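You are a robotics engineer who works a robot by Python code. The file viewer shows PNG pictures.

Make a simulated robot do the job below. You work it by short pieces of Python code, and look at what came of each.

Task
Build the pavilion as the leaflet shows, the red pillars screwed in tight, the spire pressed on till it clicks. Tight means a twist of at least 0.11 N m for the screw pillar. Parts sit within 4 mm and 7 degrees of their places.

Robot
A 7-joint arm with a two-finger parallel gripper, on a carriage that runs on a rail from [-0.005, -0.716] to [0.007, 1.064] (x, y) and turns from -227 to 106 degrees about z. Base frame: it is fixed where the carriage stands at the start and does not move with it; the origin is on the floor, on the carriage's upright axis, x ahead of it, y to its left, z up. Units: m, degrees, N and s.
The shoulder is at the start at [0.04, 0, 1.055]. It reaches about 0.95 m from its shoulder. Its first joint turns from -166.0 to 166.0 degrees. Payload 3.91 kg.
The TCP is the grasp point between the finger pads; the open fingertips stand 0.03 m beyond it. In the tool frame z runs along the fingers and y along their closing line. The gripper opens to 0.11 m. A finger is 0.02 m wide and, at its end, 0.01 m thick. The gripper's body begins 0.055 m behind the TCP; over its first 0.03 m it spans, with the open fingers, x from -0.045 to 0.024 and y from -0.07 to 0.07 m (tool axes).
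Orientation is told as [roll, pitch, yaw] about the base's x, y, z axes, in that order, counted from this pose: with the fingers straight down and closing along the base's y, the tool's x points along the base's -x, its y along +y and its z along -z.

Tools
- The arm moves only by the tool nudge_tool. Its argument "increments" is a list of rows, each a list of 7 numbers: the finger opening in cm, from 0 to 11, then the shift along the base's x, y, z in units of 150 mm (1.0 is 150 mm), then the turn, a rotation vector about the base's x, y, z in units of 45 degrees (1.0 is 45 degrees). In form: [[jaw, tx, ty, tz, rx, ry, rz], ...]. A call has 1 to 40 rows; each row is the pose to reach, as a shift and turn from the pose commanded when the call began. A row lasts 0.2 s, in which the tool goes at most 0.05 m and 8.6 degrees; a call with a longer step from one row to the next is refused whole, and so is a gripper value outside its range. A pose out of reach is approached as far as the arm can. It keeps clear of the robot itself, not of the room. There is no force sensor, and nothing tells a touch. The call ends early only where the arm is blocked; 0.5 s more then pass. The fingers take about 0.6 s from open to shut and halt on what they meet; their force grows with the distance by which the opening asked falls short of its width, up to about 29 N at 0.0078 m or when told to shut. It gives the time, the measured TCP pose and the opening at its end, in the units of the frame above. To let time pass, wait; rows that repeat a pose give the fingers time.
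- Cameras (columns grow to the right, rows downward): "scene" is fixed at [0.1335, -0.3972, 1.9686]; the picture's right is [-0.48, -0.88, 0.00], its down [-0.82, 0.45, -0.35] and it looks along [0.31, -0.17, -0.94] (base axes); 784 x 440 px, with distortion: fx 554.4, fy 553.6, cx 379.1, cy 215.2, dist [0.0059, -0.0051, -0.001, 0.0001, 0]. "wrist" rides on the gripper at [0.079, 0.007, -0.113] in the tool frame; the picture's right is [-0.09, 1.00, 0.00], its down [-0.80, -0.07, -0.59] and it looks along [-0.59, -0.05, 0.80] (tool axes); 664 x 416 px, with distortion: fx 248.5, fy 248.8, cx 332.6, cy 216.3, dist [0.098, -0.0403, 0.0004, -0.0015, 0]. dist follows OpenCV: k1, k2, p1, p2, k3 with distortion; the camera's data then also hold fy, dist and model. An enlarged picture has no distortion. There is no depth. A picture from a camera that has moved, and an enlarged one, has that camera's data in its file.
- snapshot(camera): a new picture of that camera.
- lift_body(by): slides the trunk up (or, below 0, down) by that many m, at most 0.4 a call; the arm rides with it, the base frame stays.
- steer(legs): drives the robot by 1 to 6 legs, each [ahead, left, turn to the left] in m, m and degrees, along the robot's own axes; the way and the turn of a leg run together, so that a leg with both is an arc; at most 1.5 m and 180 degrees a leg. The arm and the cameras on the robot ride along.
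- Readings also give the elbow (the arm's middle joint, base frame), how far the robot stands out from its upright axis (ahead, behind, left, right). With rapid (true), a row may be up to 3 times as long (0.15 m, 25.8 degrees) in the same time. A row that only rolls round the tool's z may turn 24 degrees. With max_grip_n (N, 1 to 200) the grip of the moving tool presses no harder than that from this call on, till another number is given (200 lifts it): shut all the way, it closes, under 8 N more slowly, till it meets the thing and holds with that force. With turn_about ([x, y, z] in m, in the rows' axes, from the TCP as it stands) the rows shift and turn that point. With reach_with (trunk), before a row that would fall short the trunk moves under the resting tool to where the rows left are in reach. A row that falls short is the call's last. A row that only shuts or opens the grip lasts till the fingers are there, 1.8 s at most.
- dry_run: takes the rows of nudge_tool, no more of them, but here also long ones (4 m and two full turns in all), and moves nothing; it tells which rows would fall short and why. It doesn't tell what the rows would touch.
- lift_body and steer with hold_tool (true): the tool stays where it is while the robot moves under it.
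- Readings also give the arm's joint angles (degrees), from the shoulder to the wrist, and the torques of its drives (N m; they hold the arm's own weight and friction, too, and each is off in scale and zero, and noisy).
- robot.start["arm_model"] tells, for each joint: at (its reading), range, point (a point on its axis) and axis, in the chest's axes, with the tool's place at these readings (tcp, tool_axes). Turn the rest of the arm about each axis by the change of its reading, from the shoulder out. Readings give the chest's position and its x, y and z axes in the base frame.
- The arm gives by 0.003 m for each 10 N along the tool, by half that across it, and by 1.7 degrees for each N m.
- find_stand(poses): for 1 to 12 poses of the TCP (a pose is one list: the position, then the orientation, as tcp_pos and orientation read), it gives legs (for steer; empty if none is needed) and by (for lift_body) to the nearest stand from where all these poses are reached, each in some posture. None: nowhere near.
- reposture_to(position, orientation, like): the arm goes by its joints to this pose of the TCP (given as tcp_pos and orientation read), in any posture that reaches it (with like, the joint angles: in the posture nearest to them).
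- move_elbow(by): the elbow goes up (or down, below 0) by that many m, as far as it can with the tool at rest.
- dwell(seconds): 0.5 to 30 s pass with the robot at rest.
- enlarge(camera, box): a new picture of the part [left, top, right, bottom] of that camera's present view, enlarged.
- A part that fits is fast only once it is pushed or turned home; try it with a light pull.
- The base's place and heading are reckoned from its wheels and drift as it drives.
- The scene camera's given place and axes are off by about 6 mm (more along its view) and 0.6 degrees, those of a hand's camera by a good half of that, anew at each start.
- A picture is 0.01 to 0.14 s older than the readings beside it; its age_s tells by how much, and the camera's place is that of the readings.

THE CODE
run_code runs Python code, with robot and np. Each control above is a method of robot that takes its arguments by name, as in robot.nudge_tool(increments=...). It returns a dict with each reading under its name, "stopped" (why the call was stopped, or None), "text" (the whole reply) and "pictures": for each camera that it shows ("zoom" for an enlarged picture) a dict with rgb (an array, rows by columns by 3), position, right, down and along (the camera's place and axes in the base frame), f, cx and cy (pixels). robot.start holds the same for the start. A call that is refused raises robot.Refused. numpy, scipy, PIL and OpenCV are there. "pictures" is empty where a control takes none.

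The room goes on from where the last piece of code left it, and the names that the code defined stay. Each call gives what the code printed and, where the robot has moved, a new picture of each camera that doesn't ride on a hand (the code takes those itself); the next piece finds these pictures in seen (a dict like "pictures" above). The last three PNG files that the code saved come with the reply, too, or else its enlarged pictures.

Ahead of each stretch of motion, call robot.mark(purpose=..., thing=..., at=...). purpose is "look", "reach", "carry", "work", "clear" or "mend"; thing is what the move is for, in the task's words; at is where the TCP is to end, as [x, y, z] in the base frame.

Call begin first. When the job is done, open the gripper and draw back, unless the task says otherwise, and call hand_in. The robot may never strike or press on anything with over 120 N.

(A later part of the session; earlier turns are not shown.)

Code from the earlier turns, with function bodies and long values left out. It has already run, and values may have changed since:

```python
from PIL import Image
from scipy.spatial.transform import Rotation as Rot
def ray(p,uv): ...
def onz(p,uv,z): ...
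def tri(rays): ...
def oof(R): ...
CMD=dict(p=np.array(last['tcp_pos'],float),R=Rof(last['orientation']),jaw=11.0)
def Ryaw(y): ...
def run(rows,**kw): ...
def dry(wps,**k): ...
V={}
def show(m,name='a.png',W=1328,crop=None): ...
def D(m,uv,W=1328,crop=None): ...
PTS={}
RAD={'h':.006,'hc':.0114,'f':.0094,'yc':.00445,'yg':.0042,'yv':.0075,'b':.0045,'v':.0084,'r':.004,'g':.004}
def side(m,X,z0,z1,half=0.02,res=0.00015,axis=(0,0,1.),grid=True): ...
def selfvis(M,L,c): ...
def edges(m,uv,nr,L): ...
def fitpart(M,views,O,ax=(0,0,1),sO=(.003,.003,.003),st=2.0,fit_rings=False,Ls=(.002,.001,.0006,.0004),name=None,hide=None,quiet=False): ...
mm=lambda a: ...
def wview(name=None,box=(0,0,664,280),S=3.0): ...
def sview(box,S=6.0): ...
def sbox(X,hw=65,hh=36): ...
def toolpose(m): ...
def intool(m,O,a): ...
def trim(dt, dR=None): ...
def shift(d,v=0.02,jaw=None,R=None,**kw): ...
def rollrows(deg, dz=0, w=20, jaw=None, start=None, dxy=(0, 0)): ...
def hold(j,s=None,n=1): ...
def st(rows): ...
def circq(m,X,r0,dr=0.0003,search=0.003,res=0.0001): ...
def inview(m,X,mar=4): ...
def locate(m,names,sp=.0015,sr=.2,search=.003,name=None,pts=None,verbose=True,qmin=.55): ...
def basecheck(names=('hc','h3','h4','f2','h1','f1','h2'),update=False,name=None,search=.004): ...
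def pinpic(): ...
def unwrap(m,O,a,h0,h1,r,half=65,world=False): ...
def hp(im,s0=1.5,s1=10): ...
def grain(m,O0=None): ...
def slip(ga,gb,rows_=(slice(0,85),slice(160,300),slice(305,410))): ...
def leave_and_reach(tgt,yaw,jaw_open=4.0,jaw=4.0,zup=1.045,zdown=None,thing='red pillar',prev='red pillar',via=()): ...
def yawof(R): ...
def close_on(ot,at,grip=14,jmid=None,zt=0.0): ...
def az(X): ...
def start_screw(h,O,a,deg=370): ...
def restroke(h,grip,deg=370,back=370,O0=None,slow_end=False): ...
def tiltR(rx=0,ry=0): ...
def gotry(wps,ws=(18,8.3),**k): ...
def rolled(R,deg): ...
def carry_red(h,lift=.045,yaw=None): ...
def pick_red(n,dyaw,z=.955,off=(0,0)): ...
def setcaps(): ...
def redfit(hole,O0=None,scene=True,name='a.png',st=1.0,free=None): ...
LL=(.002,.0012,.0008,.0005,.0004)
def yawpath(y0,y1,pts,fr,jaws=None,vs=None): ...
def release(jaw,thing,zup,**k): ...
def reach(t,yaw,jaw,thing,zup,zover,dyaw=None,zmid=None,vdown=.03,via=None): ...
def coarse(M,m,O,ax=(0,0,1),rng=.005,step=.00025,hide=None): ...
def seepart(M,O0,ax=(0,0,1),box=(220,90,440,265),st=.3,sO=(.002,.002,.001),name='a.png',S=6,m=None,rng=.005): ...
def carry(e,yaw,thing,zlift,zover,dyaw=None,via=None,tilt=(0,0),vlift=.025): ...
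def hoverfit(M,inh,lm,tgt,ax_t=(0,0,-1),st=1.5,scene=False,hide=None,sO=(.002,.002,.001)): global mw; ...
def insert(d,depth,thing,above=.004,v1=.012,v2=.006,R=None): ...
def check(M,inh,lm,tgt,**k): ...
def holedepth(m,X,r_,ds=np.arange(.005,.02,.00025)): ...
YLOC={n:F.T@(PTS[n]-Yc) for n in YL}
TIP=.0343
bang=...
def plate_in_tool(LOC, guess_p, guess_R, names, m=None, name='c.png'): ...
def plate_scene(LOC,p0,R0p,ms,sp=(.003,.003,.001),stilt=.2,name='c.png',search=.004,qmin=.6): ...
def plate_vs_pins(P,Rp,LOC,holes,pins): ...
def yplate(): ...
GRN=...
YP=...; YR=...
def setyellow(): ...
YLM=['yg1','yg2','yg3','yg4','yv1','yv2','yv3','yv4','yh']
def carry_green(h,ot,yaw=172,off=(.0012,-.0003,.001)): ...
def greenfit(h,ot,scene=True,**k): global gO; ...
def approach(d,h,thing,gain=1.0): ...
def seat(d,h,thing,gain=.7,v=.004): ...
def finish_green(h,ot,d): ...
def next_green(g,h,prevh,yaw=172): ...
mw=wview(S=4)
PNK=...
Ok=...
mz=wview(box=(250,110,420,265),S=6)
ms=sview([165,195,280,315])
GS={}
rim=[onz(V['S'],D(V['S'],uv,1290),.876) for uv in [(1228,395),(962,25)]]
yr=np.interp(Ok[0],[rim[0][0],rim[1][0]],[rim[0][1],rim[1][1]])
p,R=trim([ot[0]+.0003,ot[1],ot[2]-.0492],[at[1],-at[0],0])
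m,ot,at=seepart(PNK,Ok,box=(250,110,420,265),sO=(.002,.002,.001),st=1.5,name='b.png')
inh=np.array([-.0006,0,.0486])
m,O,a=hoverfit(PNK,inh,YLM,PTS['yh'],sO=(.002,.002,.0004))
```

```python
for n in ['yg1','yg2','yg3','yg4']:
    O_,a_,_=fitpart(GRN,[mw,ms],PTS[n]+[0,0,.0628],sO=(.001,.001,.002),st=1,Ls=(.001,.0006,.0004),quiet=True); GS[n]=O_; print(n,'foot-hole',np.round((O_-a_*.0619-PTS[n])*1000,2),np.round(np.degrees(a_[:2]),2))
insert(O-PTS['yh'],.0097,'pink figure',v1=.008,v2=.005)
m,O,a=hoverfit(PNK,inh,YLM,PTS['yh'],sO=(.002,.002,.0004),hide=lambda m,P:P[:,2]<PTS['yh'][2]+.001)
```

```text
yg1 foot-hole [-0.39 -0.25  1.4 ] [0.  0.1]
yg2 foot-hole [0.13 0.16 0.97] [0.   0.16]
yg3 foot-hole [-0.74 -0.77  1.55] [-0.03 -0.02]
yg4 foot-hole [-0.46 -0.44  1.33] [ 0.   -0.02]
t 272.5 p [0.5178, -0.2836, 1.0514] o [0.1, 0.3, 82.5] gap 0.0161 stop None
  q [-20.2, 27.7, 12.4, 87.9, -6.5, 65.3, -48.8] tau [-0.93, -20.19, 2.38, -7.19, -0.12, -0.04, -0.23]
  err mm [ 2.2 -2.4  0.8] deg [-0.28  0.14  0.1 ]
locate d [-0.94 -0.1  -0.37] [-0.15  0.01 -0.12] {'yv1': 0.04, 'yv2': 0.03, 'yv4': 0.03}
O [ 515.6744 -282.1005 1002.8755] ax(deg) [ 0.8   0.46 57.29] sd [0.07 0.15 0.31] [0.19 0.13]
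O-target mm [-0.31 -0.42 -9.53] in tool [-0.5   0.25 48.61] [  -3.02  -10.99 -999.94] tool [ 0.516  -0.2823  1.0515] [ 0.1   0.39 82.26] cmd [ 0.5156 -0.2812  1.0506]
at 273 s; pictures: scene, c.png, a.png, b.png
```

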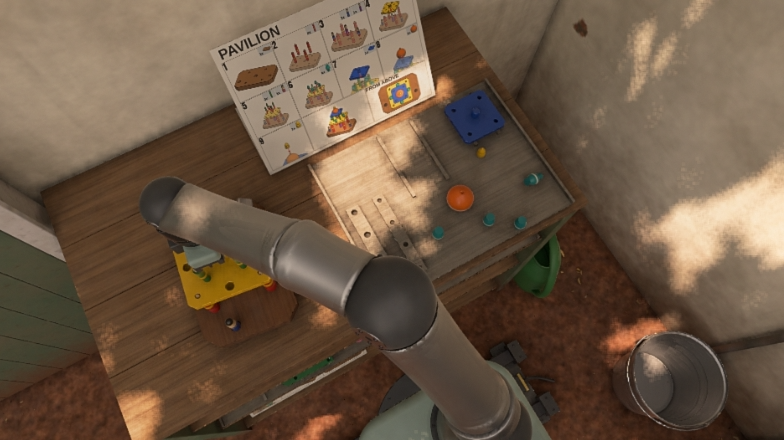

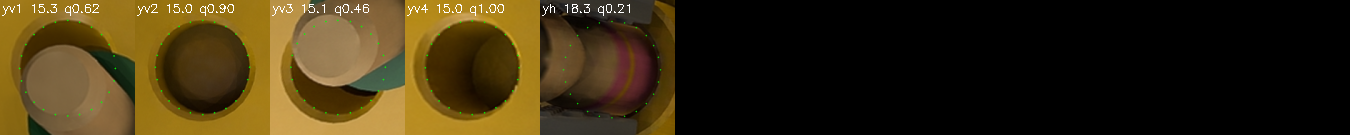

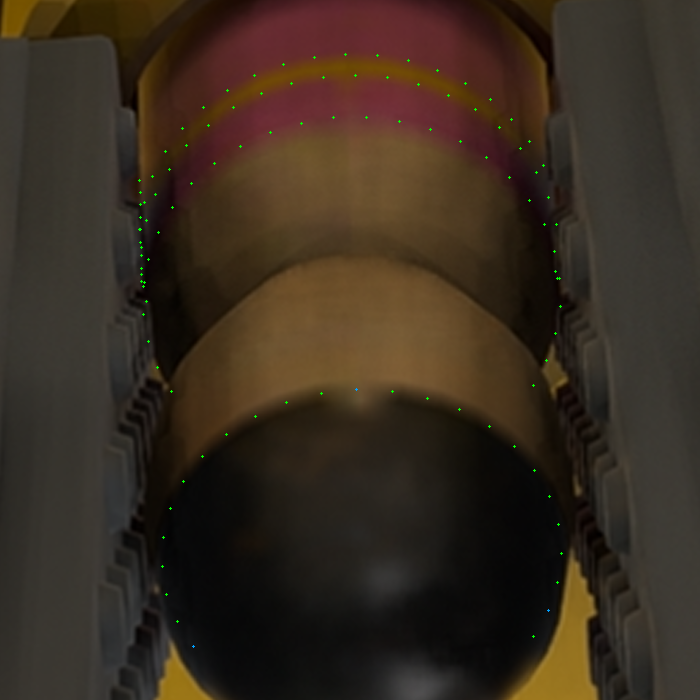

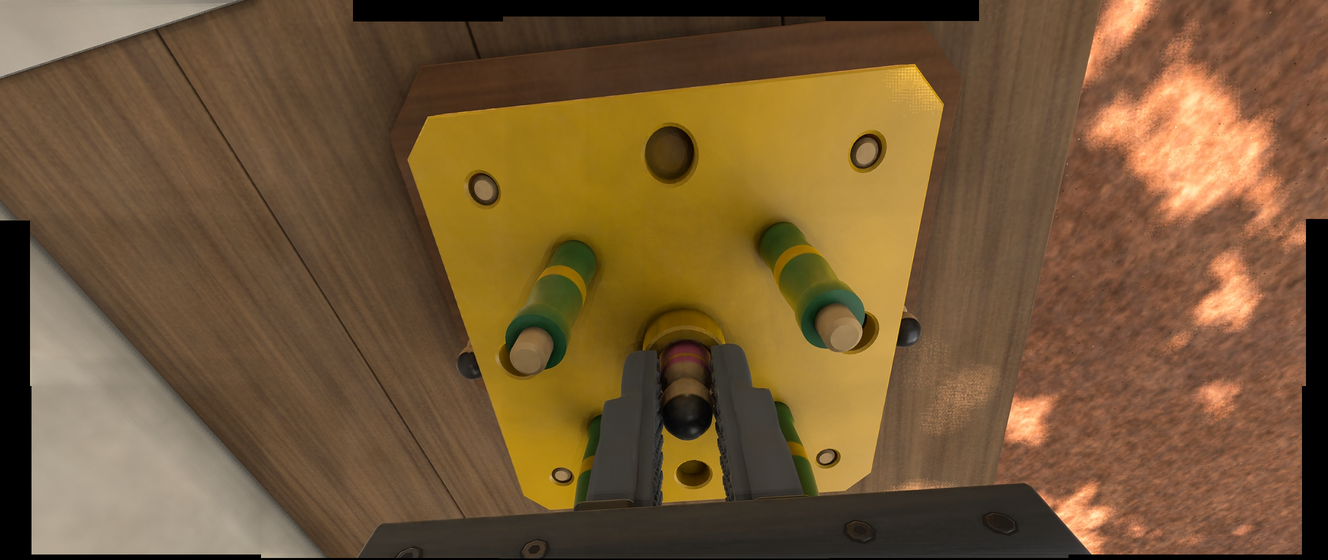

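```python
YLM.remove('yh')
locate(V['G'],['v1'],sp=.0001,sr=.01)
VAS=dict(prof=mm([(0,6.9),(9.5,6.9),(10,7.5),(16,10.6),(22,12),(28,11.2),(33,9),(37,6.5),(41.5,8.4),(41.6,0)]),rings=mm([(0,6.9),(18.7,11.5),(22.2,11.9),(41.6,8.4)]),sil=mm([(1,8,6.9,6.9)]))
Ov,a,Mv=fitpart(VAS,[V['E'],V['F'],V['C'],V['S']],[*PTS['v3'][:2],.864],sO=(.003,.003,.0001),st=.3,fit_rings=True,name='a.png',Ls=LL)
Ov,a,Mv=fitpart(VAS,[V['A'],V['G'],V['C'],V['S']],[*PTS['v1'][:2],.864],sO=(.003,.003,.0001),st=.3,fit_rings=True,name='b.png',Ls=LL)
# the lying vase
top=tri([ray(V['A'],D(V['A'],(633,276))),ray(V['S'],D(V['S'],(1085,336),1290))])[0]; bot=tri([ray(V['A'],D(V['A'],(574,268))),ray(V['S'],D(V['S'],(1128,318),1290))])[0]
print(top,bot,np.linalg.norm(top-bot))
axv=(top-bot)/np.linalg.norm(top-bot)
Image.fromarray(np.hstack([side(V[k],bot,-.008,.05,axis=tuple(axv),res=.0001) for k in 'EAF'])).save('c.png')
```

```text
locate d [ 0.03  0.02 -0.02] [-0. -0. -0.] {'v1': 0.01}
O [ 319.833  -837.0356  864.0104] ax(deg) [-0.02  0.04 57.3 ] sd [0.05 0.04 0.1 ] [0.08 0.09]
[[0.49, 6.89], [20.37, 11.82], [24.25, 11.97], [41.55, 8.37]]
O [ 383.6236 -677.4372  864.0101] ax(deg) [ 0.01 -0.01 57.3 ] sd [0.06 0.05 0.1 ] [0.09 0.11]
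[[0.37, 6.81], [20.43, 11.84], [24.13, 11.85], [41.59, 8.38]]
[ 0.3905 -0.9043  0.8804] [ 0.3908 -0.9449  0.8698] 0.04190033965569195
at 273 s; pictures: a.png, b.png, c.png
```

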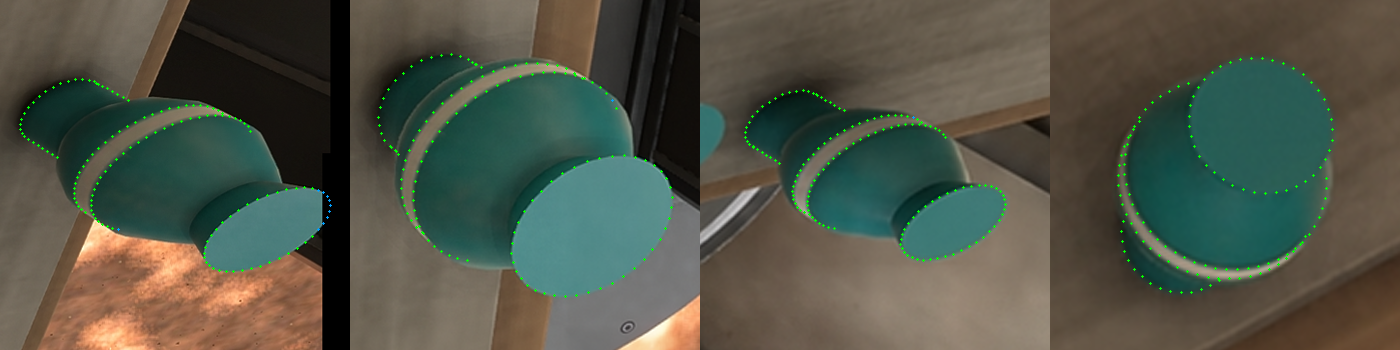

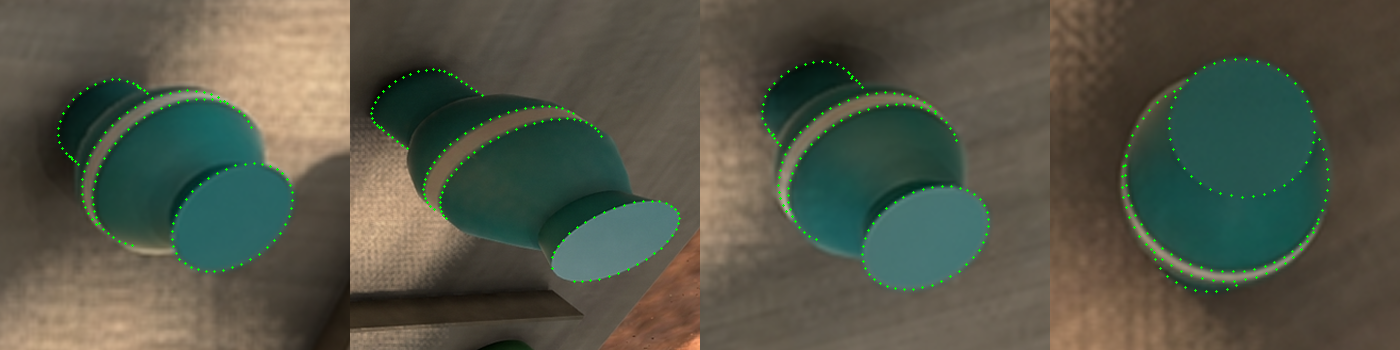

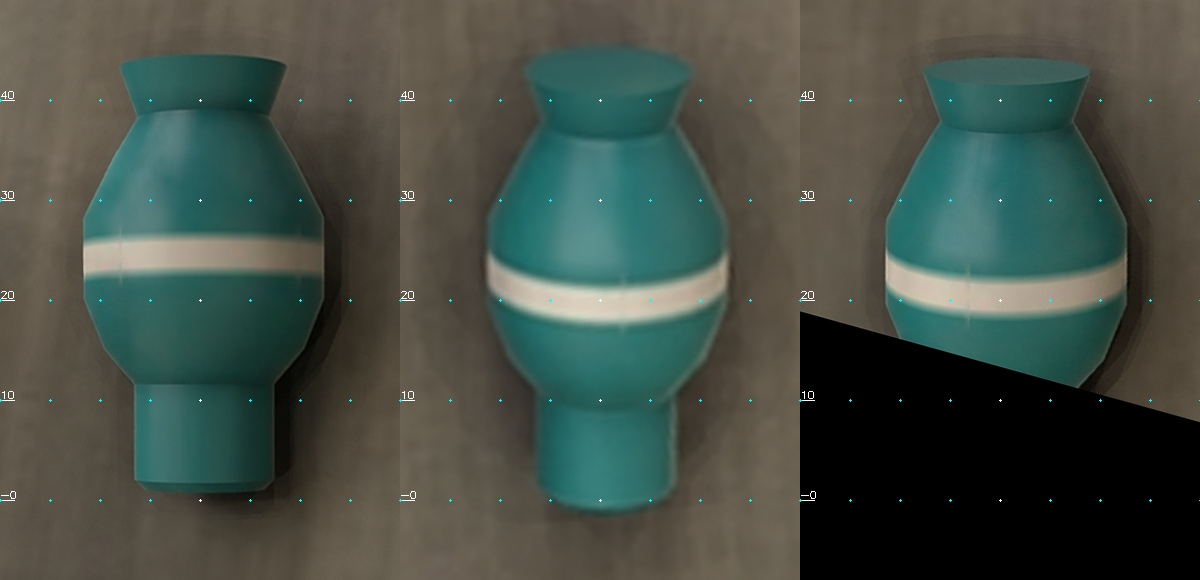

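```python
VAS=dict(prof=mm([(-.4,6),(.5,6.9),(9.6,6.95),(13.4,10),(18.6,12),(26.6,12),(36.6,6.6),(41.5,8.4),(41.6,0)]),rings=mm([(.45,6.9),(20.6,11.95),(24.2,11.95),(41.6,8.38)]),sil=mm([(1,8.5,6.95,6.95),(19.2,26,11.98,11.98),(27.5,35,11.5,7.5)]))
VP={}
for n in ('v1','v2','v3'): VP[n]=np.array([*PTS[n][:2],.864])
release(2.8,'pink figure',1.115)
reach(VP['v1']+[-.0005,.0005,.0483],82.4,3.8,'vase',1.115,.98,via=[.44,-.48,1.115])
m,ot,at=seepart(VAS,VP['v1'],box=(250,110,420,265))
ms=sview([165,195,280,315]); show(ms,'b.png',W=700)
YP,YR=plate_scene({n:YLOC[n] for n in ['yv1','yv2','yv3','yv4']},YP,YR,ms,sp=(.003,.003,.00005),stilt=.01); setyellow()
```

```text
t 273.1 p [0.5167, -0.2831, 1.0514] o [0.1, 0.3, 82.5] gap 0.0284 stop None
  q [-20.2, 27.7, 12.4, 88.0, -6.5, 65.2, -48.8] tau [-1.01, -20.94, 2.61, -8.27, -0.06, 0.07, -0.25]
  err mm [ 1.1 -1.9  0.8] deg [-0.28  0.14  0.1 ]
17 rows; every row is in reach
t 276.9 p [0.3824, -0.6779, 0.9123] o [0.0, 0.2, 82.5] gap 0.0384 stop None
  q [15.9, 17.7, -5.1, 131.1, 2.8, 31.2, -105.9] tau [-0.95, -15.69, 0.83, -5.01, -0.1, -0.06, -0.17]
  err mm [-0.7 -0.9  0. ] deg [-0.2   0.03  0.1 ]
O [ 385.3368 -676.4034  862.5264] ax(deg) [-0.    0.12 57.3 ] sd [0.04 0.07 0.15] [0.08 0.08]
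in tool [-1.04 -1.43 48.47] [    0.5     0.4 -1000. ]
d [-0.41 -0.28 -0.  ] [0.   0.   0.16] sd [0.03 0.02 0.05] {'yv1': 0.06, 'yv2': 0.02, 'yv3': 0.08, 'yv4': 0.05}
at 277 s; pictures: scene, a.png, b.png, c.png
```

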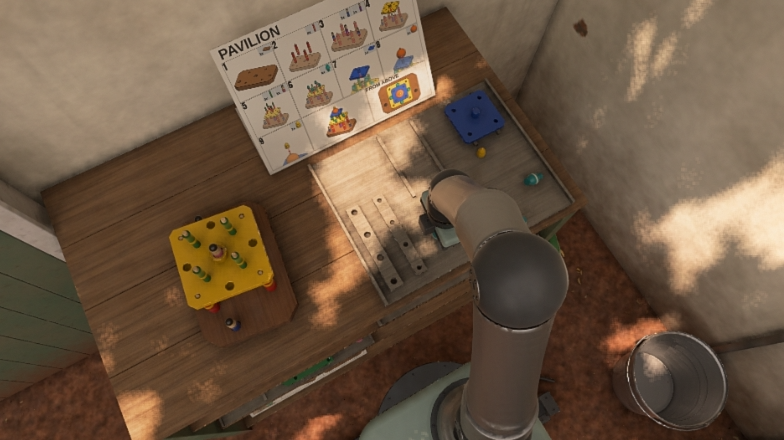

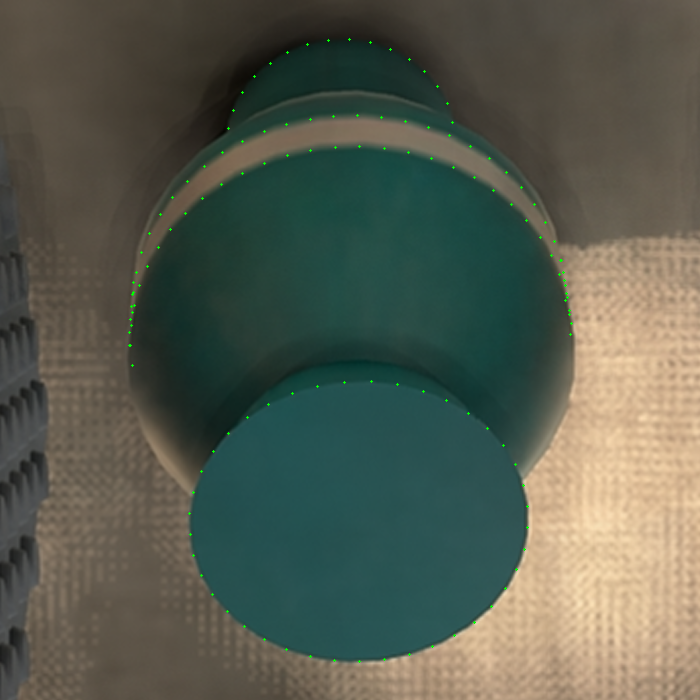

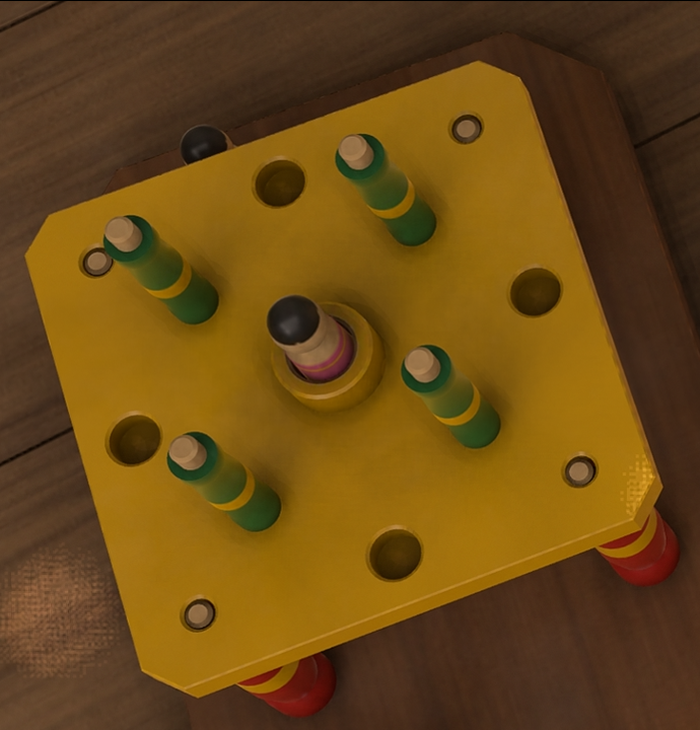

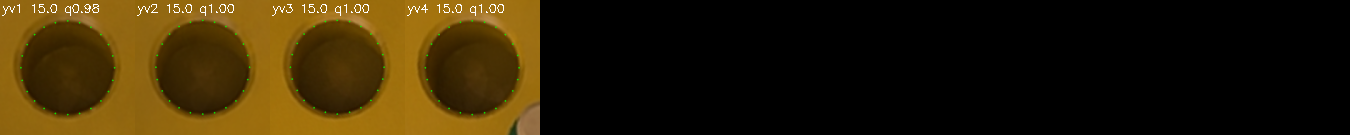

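```python
RAD['e']=.00698
def setgreens(ms):
    for i in '1234':
        O_,a_,_=fitpart(GRN,[ms],PTS['yg'+i]+[0,0,.0628],sO=(.001,.001,.00002),st=1,Ls=(.001,.0006,.0004),quiet=True); PTS['e'+i]=O_; print(i,np.round((O_-PTS['yg'+i])*1000,2),np.round(np.degrees(a_[:2]),2))
setgreens(ms)
YLM=['yv1','yv2','yv3','yv4','e1','e2','e3','e4']
close_on(ot,at,grip=12,zt=.026)
inh=np.array([0,0,ot[2]])
carry(PTS['yv4']+[-.0005,0,ot[2]+.016],82.4,'vase',1.0,1.135,via=[.45,-.45,1.135],vlift=.035)
m,O,a=hoverfit(VAS,inh,YLM,PTS['yv4'],sO=(.002,.002,.0004))
```

```text
1 [-0.28 -0.14 62.8 ] [-0.06  0.03]
2 [ 0.15  0.24 62.8 ] [-0.02  0.  ]
3 [-0.02 -0.32 62.8 ] [-0.02  0.01]
4 [ 0.21 -0.22 62.8 ] [ 0.   -0.02]
t 278.1 p [0.3846, -0.6777, 0.9125] o [0.0, 0.2, 82.5] gap 0.0229 stop None
  q [15.7, 17.9, -5.0, 130.7, 2.8, 31.4, -105.6] tau [-1.02, -14.86, 0.77, -5.46, -0.11, -0.05, -0.22]
  err mm [-0.1 -1.6  0.2] deg [-0.22  0.05  0.1 ]
21 rows; every row is in reach
t 282.7 p [0.5263, -0.2227, 1.0617] o [0.0, 0.2, 82.5] gap 0.0229 stop None
  q [-24.9, 33.1, 13.8, 77.5, -8.0, 70.3, -43.5] tau [-1.35, -23.02, 2.99, -8.38, -0.08, 0.07, -0.22]
  err mm [ 3.2 -2.1  0.8] deg [-0.2   0.03  0.1 ]
locate d [-0.34 -0.83 -0.99] [-0.1   0.13  0.01] {'yv1': 0.03, 'yv3': 0.02, 'yv4': 0.04, 'e3': 0.06, 'e4': 0.05}
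O [ 524.2803 -222.8865 1012.9595] ax(deg) [ 0.11  0.09 57.3 ] sd [0.05 0.07 0.15] [0.09 0.08]
O-target mm [ 0.65 -2.3  16.52] in tool [ 0.21  0.04 48.36] [   -0.79     0.4  -1000.  ] tool [ 0.5245 -0.2227  1.0613] [ 0.12  0.06 82.45] cmd [ 0.5231 -0.2206  1.0609]
at 283 s; pictures: scene, c.png, a.png, b.png
```

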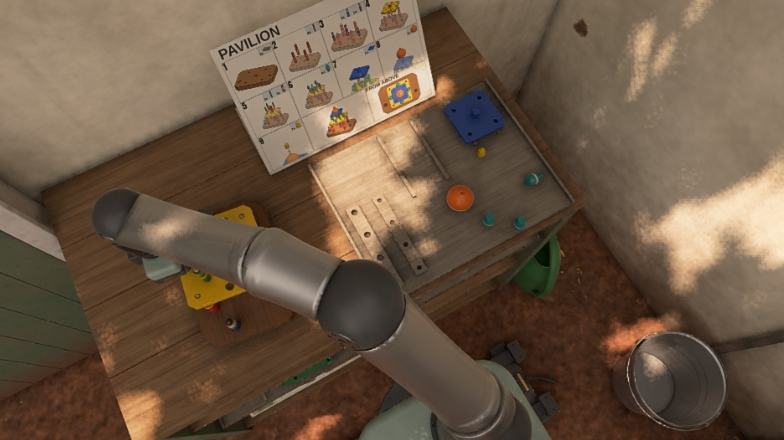

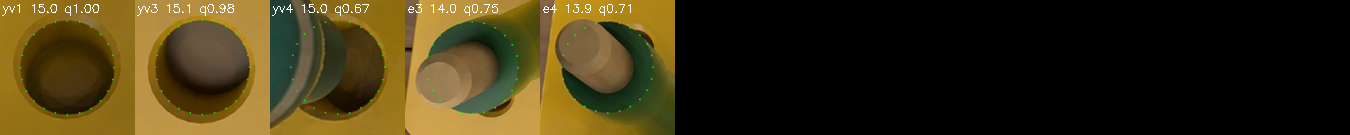

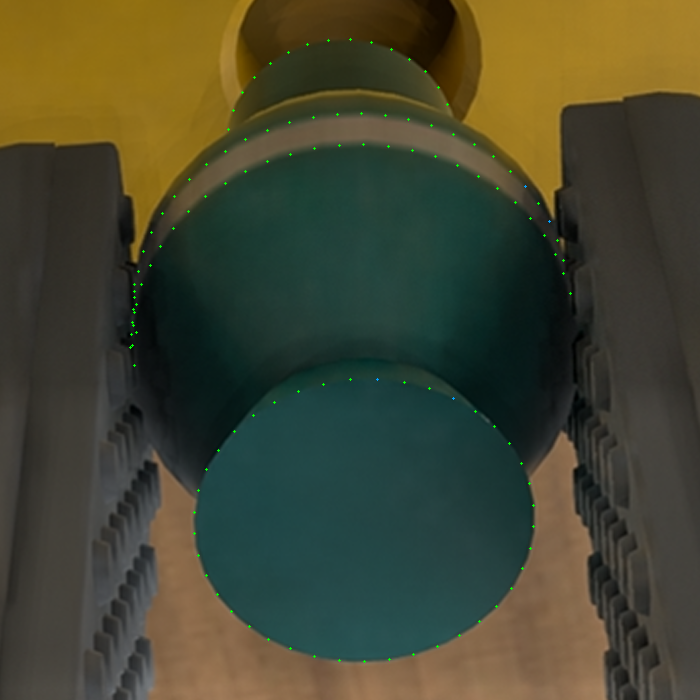

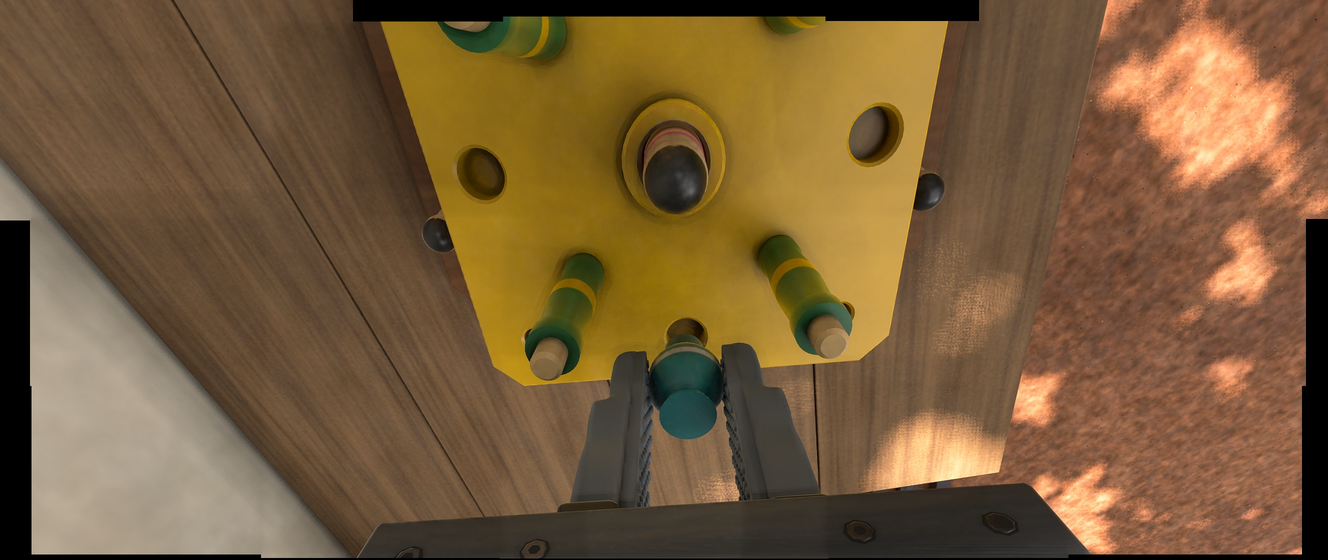

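```python
def put_vase(h,O,inh):
    d=O-PTS[h]; d[:2]*=.9
    insert(d,.0088,'vase',above=.0035,v1=.007,v2=.004)
    m,O,a=hoverfit(VAS,inh,[n for n in YLM if n!=h],PTS[h],sO=(.002,.002,.0004),hide=lambda m,P:P[:,2]<PTS[h][2]+.001)
    return O,a
O,a=put_vase('yv4',O,inh)
```

```text
t 284.4 p [0.5242, -0.2205, 1.0369] o [-0.3, 0.1, 82.5] gap 0.0229 stop None
  q [-25.3, 34.2, 13.6, 79.9, -8.5, 66.8, -42.8] tau [-1.79, -22.09, 3.91, -7.01, 0.34, 0.34, -0.22]
  err mm [ 1.7 -2.   1.3] deg [-0.14 -0.28  0.1 ]
locate d [-0.71  0.07 -0.28] [ 0.07  0.13 -0.06] {'yv1': 0.03, 'yv3': 0.04, 'e3': 0.05, 'e4': 0.02}
O [ 523.0044 -220.3804  987.5454] ax(deg) [-0.15  0.06 57.3 ] sd [0.07 0.1  0.16] [0.17 0.12]
O-target mm [-0.62  0.21 -8.89] in tool [ 0.15 -0.03 48.34] [    1.43     1.88 -1000.  ] tool [ 0.523  -0.2201  1.0359] [-0.05  0.12 82.4 ] cmd [ 0.5225 -0.2185  1.0356]
at 284 s; pictures: scene, c.png, a.png, b.png
```

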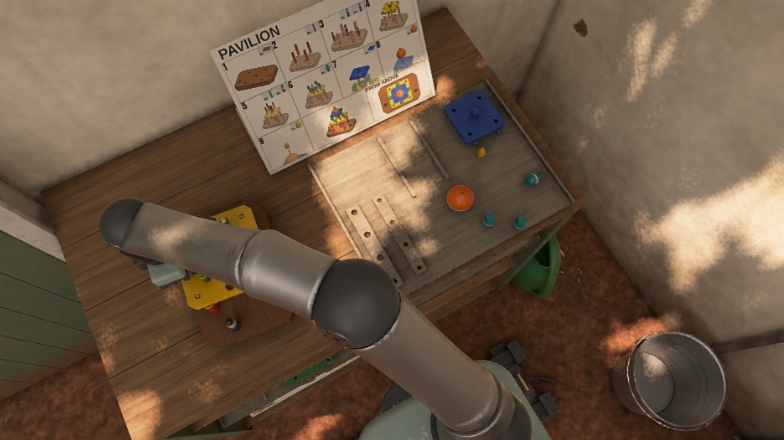

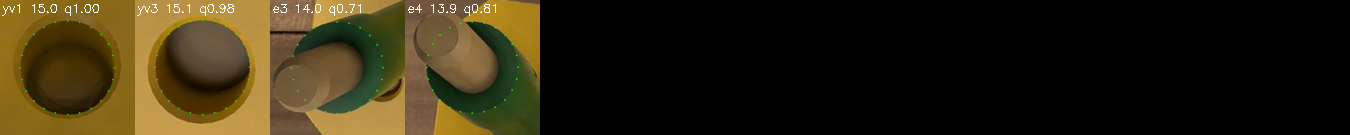

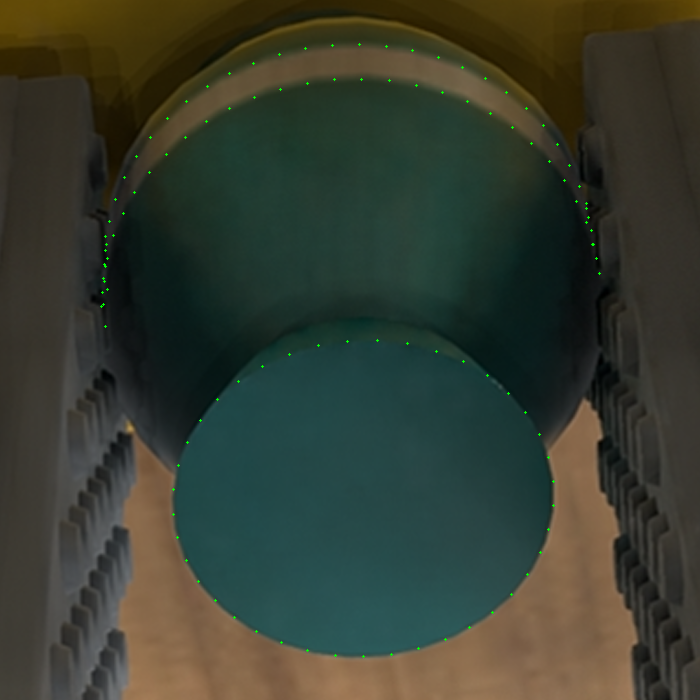

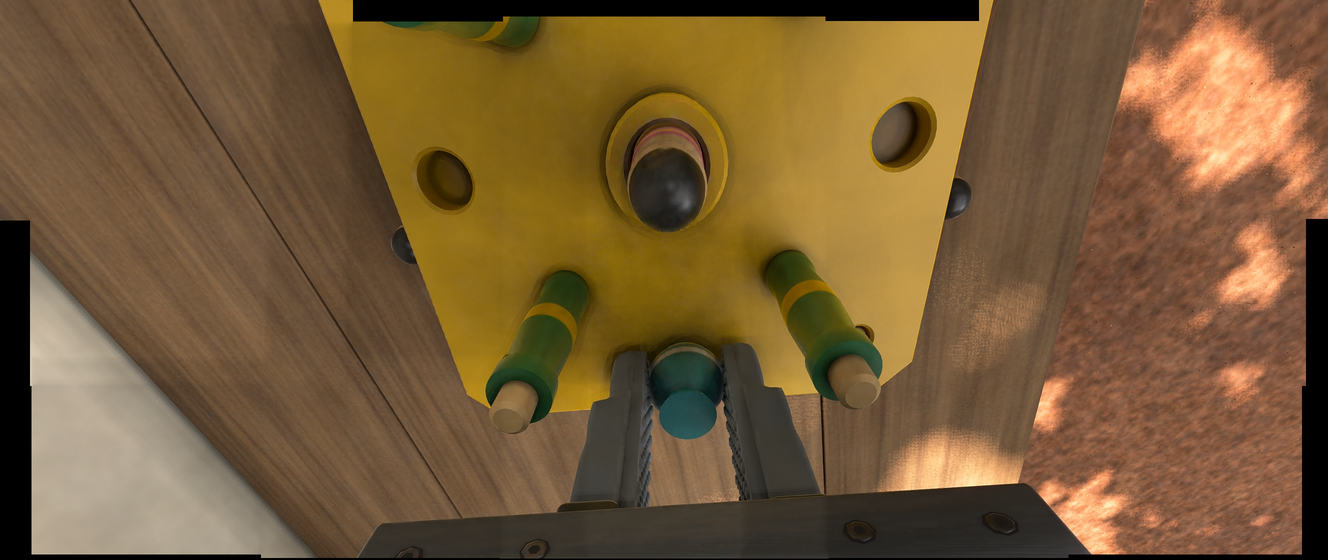

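```python
def next_vase(v,h,prevh,via):
    YLM.remove(prevh)
    release(3.6,'vase',1.118)
    reach(VP[v]+[.0005,.001,.0483],82.4,3.8,'vase',1.118,.98,via=[(VP[v][0]+CMD['p'][0])/2,-.47,1.118])
    m,ot,at=seepart(VAS,VP[v],box=(250,110,420,265))
    assert np.hypot(*ot[:2])<.004
    close_on(ot,at,grip=12,zt=.026)
    inh=np.array([0,0,ot[2]])
    carry(PTS[h]+[-.0012,.0012,ot[2]+.015],82.4,'vase',1.0,1.13,via=via,vlift=.035)
    m,O,a=hoverfit(VAS,inh,YLM,PTS[h],sO=(.002,.002,.0004))
    return O,inh
O,inh=next_vase('v2','yv1','yv4',[.50,-.48,1.13])
```

```text
t 284.9 p [0.5222, -0.2195, 1.0359] o [0.2, 0.1, 82.5] gap 0.036 stop None
  q [-25.1, 34.2, 13.8, 80.1, -8.3, 66.9, -43.0] tau [-0.9, -23.04, 2.62, -8.38, -0.13, 0.08, -0.17]
  err mm [-0.3 -1.   0.3] deg [-0.07  0.21  0.1 ]
21 rows; every row is in reach
t 289.6 p [0.359, -0.7863, 0.9125] o [0.1, 0.2, 82.4] gap 0.0371 stop None
  q [27.2, 21.1, -10.2, 125.6, 6.2, 33.8, -124.6] tau [-0.78, -16.69, 0.1, -5.35, -0.11, -0.05, -0.21]
  err mm [ 1.4 -3.   0.2] deg [-0.19  0.13 -0.  ]
O [ 357.2109 -784.2127  862.9869] ax(deg) [-0.14  0.15 57.3 ] sd [0.05 0.07 0.15] [0.09 0.08]
in tool [-1.38  0.53 48.43] [    2.4     4.5 -1000. ]
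t 290.9 p [0.358, -0.7844, 0.9127] o [0.0, -0.2, 82.5] gap 0.0231 stop None
  q [27.6, 21.0, -9.9, 125.8, 6.7, 33.8, -125.2] tau [-1.13, -16.4, 0.09, -5.76, -0.06, -0.03, -0.27]
  err mm [ 0.9 -2.5  0.4] deg [0.1  0.25 0.1 ]
22 rows; every row is in reach
t 295.8 p [0.576, -0.2918, 1.0615] o [0.0, 0.1, 82.4] gap 0.0231 stop None
  q [-20.0, 34.5, 8.8, 74.7, -5.3, 71.1, -53.7] tau [-0.92, -23.61, 1.94, -8.48, -0.08, -0.03, -0.22]
  err mm [ 0.2 -2.9  1.7] deg [-0.1   0.01  0.  ]
locate d [-1.91  0.37 -0.11] [0.1  0.15 0.01] {'yv1': 0.07, 'yv2': 0.06, 'yv3': 0.03, 'e1': 0.05, 'e2': 0.01}
O [ 575.3183 -291.5648 1011.7442] ax(deg) [ 0.17  0.27 57.29] sd [0.05 0.07 0.15] [0.09 0.09]
O-target mm [-1.7  -1.51 15.36] in tool [-0.01  0.06 48.73] [  -5.96    0.06 -999.98] tool [ 0.5755 -0.2916  1.0605] [ 0.14 -0.05 82.38] cmd [ 0.5758 -0.2889  1.0598]
at 296 s; pictures: scene, c.png, a.png, b.png
```

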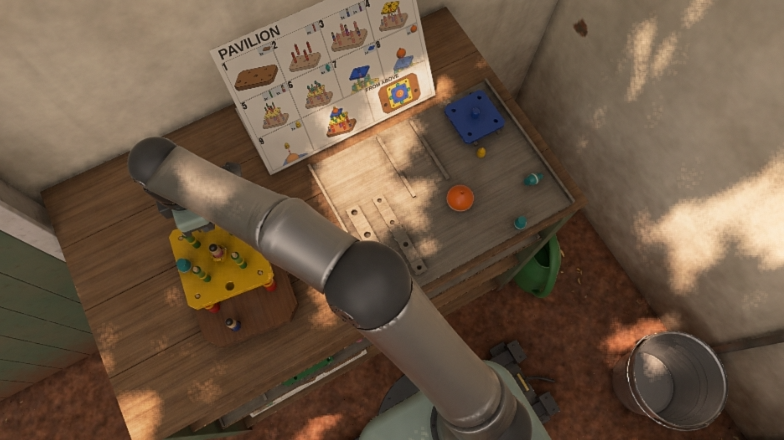

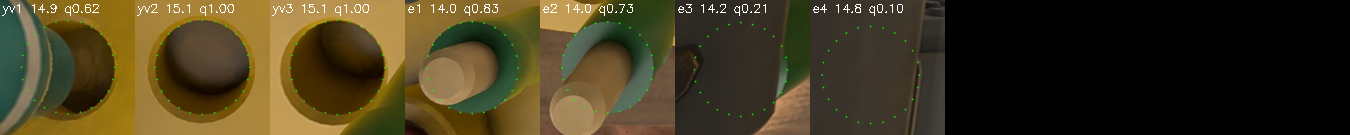

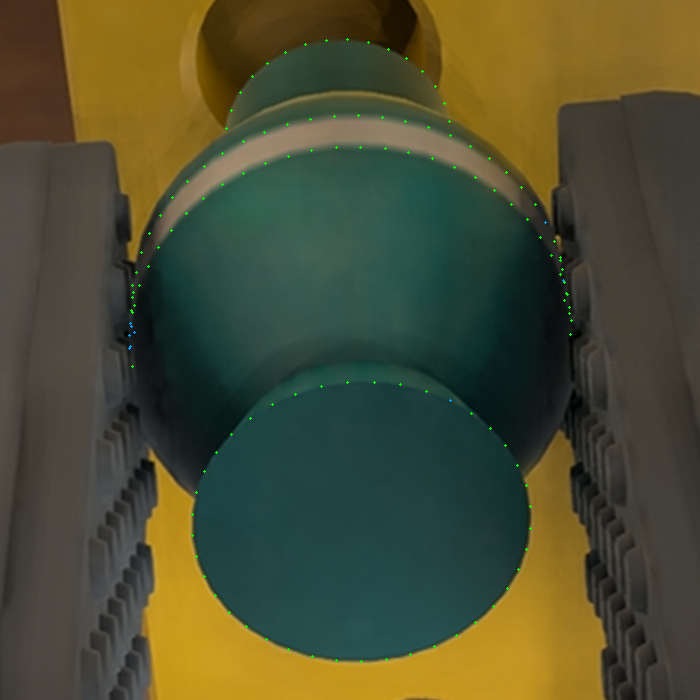

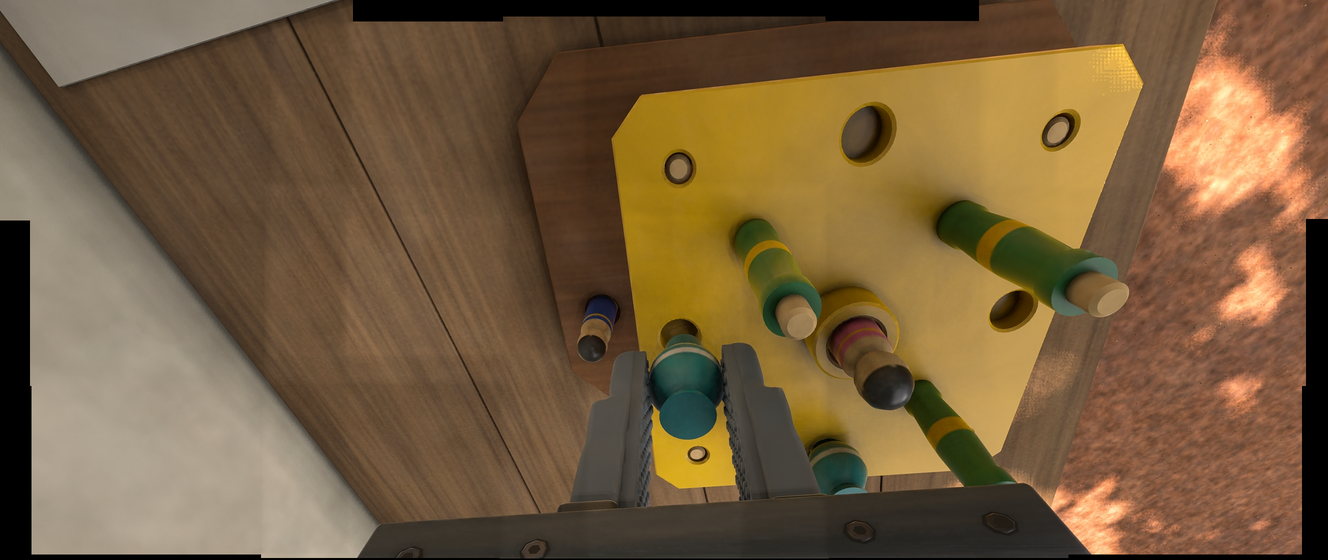

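```python
O,a=put_vase('yv1',O,inh)
assert O[2]-PTS['yv1'][2]<-.0075
O,inh=next_vase('v3','yv3','yv1',[.41,-.48,1.13])
```

```text
t 297.3 p [0.5788, -0.2899, 1.0365] o [0.0, 0.1, 82.5] gap 0.0231 stop None
  q [-20.2, 35.9, 8.8, 76.3, -5.5, 68.2, -53.4] tau [-0.69, -23.31, 2.47, -7.26, -0.08, -0.06, -0.18]
  err mm [ 1.4 -2.4  0.8] deg [-0.1   0.01  0.1 ]
locate d [-0.91 -1.17 -0.63] [ 0.11  0.1  -0.24] {'yv2': 0.02, 'yv3': 0.01, 'e1': 0.02, 'e2': 0.01}
O [ 576.6918 -289.3725  987.4184] ax(deg) [ 0.28  0.15 57.29] sd [0.08 0.1  0.16] [0.18 0.14]
O-target mm [-0.33  0.68 -8.97] in tool [-0.06  0.13 48.71] [  -4.11   -1.8  -999.99] tool [ 0.5769 -0.2895  1.0361] [ 0.15 -0.05 82.25] cmd [ 0.5774 -0.2875  1.0357]
t 297.9 p [0.5783, -0.289, 1.0359] o [0.0, 0.1, 82.4] gap 0.0359 stop None
  q [-20.2, 36.0, 8.8, 76.5, -5.5, 68.0, -53.4] tau [-0.84, -24.23, 2.36, -8.29, -0.06, 0.01, -0.21]
  err mm [ 0.9 -1.5  0.2] deg [-0.1   0.01  0.  ]
21 rows; every row is in reach
t 302.5 p [0.3211, -0.8384, 0.9136] o [0.3, 0.2, 82.5] gap 0.0372 stop None
  q [30.8, 22.4, -16.6, 124.3, 10.5, 34.8, -137.6] tau [-0.86, -16.67, -0.08, -5.47, -0.03, -0.05, -0.22]
  err mm [ 0.7 -2.4  1.3] deg [-0.16  0.32  0.1 ]
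O [ 320.0447 -835.0136  863.3408] ax(deg) [-0.11  0.02 57.3 ] sd [0.04 0.07 0.15] [0.08 0.07]
in tool [-1.21  1.09 48.32] [    1.3     6.3 -1000. ]
t 303.7 p [0.3205, -0.8368, 0.9136] o [-0.2, -0.1, 82.5] gap 0.0227 stop None
  q [31.3, 21.9, -16.2, 124.8, 11.0, 34.4, -138.2] tau [-1.02, -16.25, -0.29, -5.4, -0.08, -0.05, -0.22]
  err mm [ 1.2 -2.1  1.3] deg [0.04 0.16 0.1 ]
23 rows; every row is in reach
t 308.7 p [0.4556, -0.2742, 1.0614] o [0.0, 0.0, 82.4] gap 0.0227 stop None
  q [-18.7, 20.5, 18.4, 98.0, -7.1, 62.7, -43.4] tau [-1.0, -18.53, 2.57, -7.66, -0.06, -0.02, -0.22]
  err mm [ 2.7 -1.5  1.7] deg [ 0.  0. -0.]
locate d [-2.48 -0.39 -0.04] [-0.02  0.03 -0.19] {'yv2': 0.04, 'yv3': 0.02, 'e1': 0.04, 'e2': 0.04}
O [ 452.9814 -274.3708 1011.7202] ax(deg) [ 0.45  0.17 57.29] sd [0.05 0.07 0.15] [0.1  0.08]
O-target mm [-1.11 -0.45 15.31] in tool [-0.06  0.14 48.65] [  -4.35   -3.59 -999.98] tool [ 0.4533 -0.2745  1.0604] [ 0.22 -0.02 82.2 ] cmd [ 0.4529 -0.2727  1.0597]
at 309 s; pictures: scene, c.png, a.png, b.png
```

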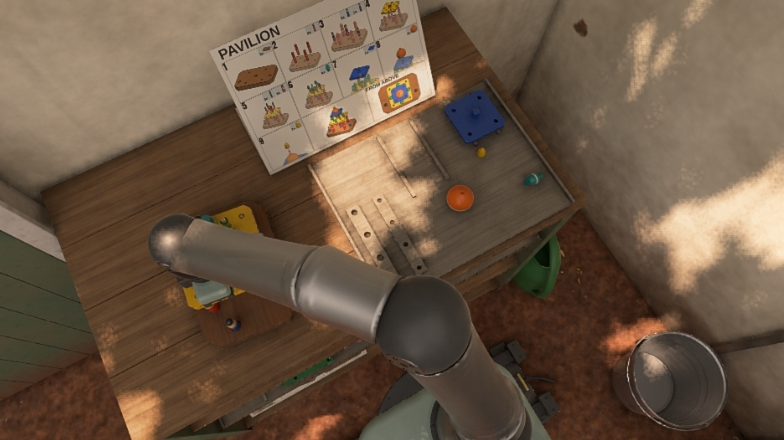

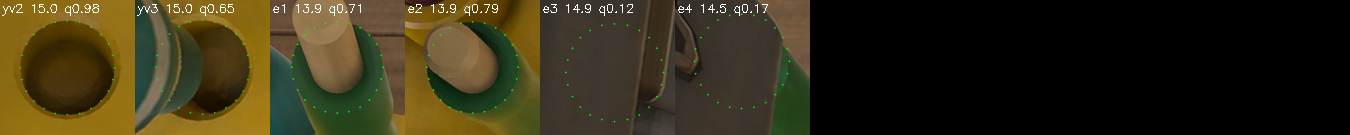

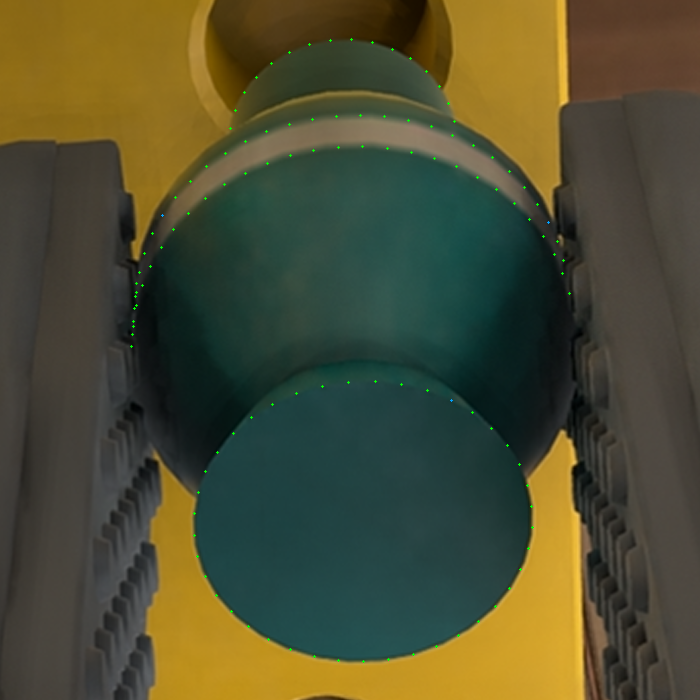

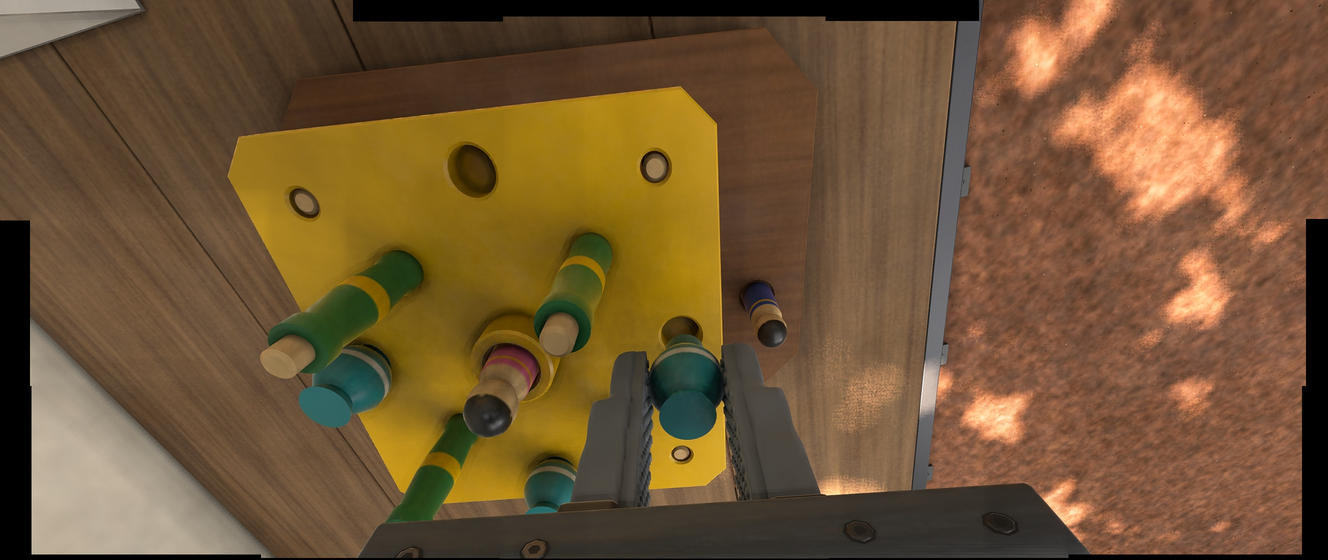

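```python
O,a=put_vase('yv3',O,inh)
assert O[2]-PTS['yv3'][2]<-.0075
VAS2=dict(VAS); VAS2['sil']=mm([(1,8.5,6.95,6.95),(10.2,13,7.45,9.7),(14,18,10.23,11.77),(19.2,26,11.98,11.98),(27.5,35.5,11.5,7.2),(37.2,41,6.8,8.2)])
Ol,al,_=fitpart(VAS2,[V['A'],V['E'],V['F'],V['S']],bot+axv*.0013,axv,sO=(.002,.002,.002),st=3,name='a.png',Ls=LL)
Bc=Ol+.0226*al; print('belly',Bc,'elev',np.degrees(np.arcsin(al[2])),'az',np.degrees(np.arctan2(al[1],al[0])))
azv=np.degrees(np.arctan2(al[1],al[0])); phi=38
Rpick=Rot.from_euler('z',azv-90,degrees=True).as_matrix()@tiltR(-phi,0)@Ryaw(90)
gp=np.array([-.001,0,TIP-.0055]); Ppick=Bc-Rpick@gp
Rturn=Rot.from_euler('z',bang,degrees=True).as_matrix()@tiltR(90-np.degrees(np.arcsin(al[2])),0)@Rot.from_euler('z',90-azv,degrees=True).as_matrix()
Rplace=Rturn@Rpick; Pplace=PTS['yv2']+[0,0,.0226-.009]-Rplace@gp
print(Ppick,oof(Rpick),Pplace,oof(Rplace),Rturn@al)
p=CMD['p']
dry([([p[0],p[1],1.118],None,3.6),([.42,-.55,1.11],tiltR(-15,0)@Ryaw(86),None),(Ppick+[0,.01,.07],Rpick,None),(Ppick,None,None),(Ppick+[0,0,.08],None,None),([.45,-.62,1.08],Ryaw(86),None),(Pplace+[0,-.01,.05],Rplace,None),(Pplace,None,None)])
```

```text
t 310.6 p [0.4546, -0.2745, 1.037] o [0.0, 0.0, 82.4] gap 0.0227 stop None
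  q [-18.9, 22.1, 18.1, 99.8, -7.7, 59.4, -42.9] tau [-0.79, -18.64, 2.6, -7.58, -0.03, 0.11, -0.24]
  err mm [ 0.7 -2.2  1.4] deg [ 0.  0. -0.]
locate d [-1.24 -0.76 -0.67] [-0.05 -0.03 -0.16] {'yv2': 0.02, 'e1': 0.02, 'e2': 0.03}
O [ 454.4265 -274.3113  987.5116] ax(deg) [ 0.3   0.01 57.29] sd [0.08 0.1  0.17] [0.21 0.13]
O-target mm [ 0.34 -0.39 -8.9 ] in tool [-0.14  0.1  48.57] [   -0.56    -2.3  -1000.  ] tool [ 0.4546 -0.2745  1.0361] [ 0.17  0.02 82.12] cmd [ 0.4539 -0.2723  1.0356]
O [ 391.3027 -943.4414  870.3111] ax(deg) [-0.24 55.25 15.18] sd [0.04 0.03 0.06] [0.12 0.08]
belly [ 0.3912 -0.9216  0.8763] elev 15.36050295003488 az 90.24917666628902
[ 0.3911 -0.9047  0.8996] [-0.     38.     90.2492] [ 0.5051 -0.3613  1.0325] [  0.     -36.6395  82.3735] [0. 0. 1.]
40 rows; every row is in reach
at 311 s; pictures: scene, c.png, b.png, a.png
```

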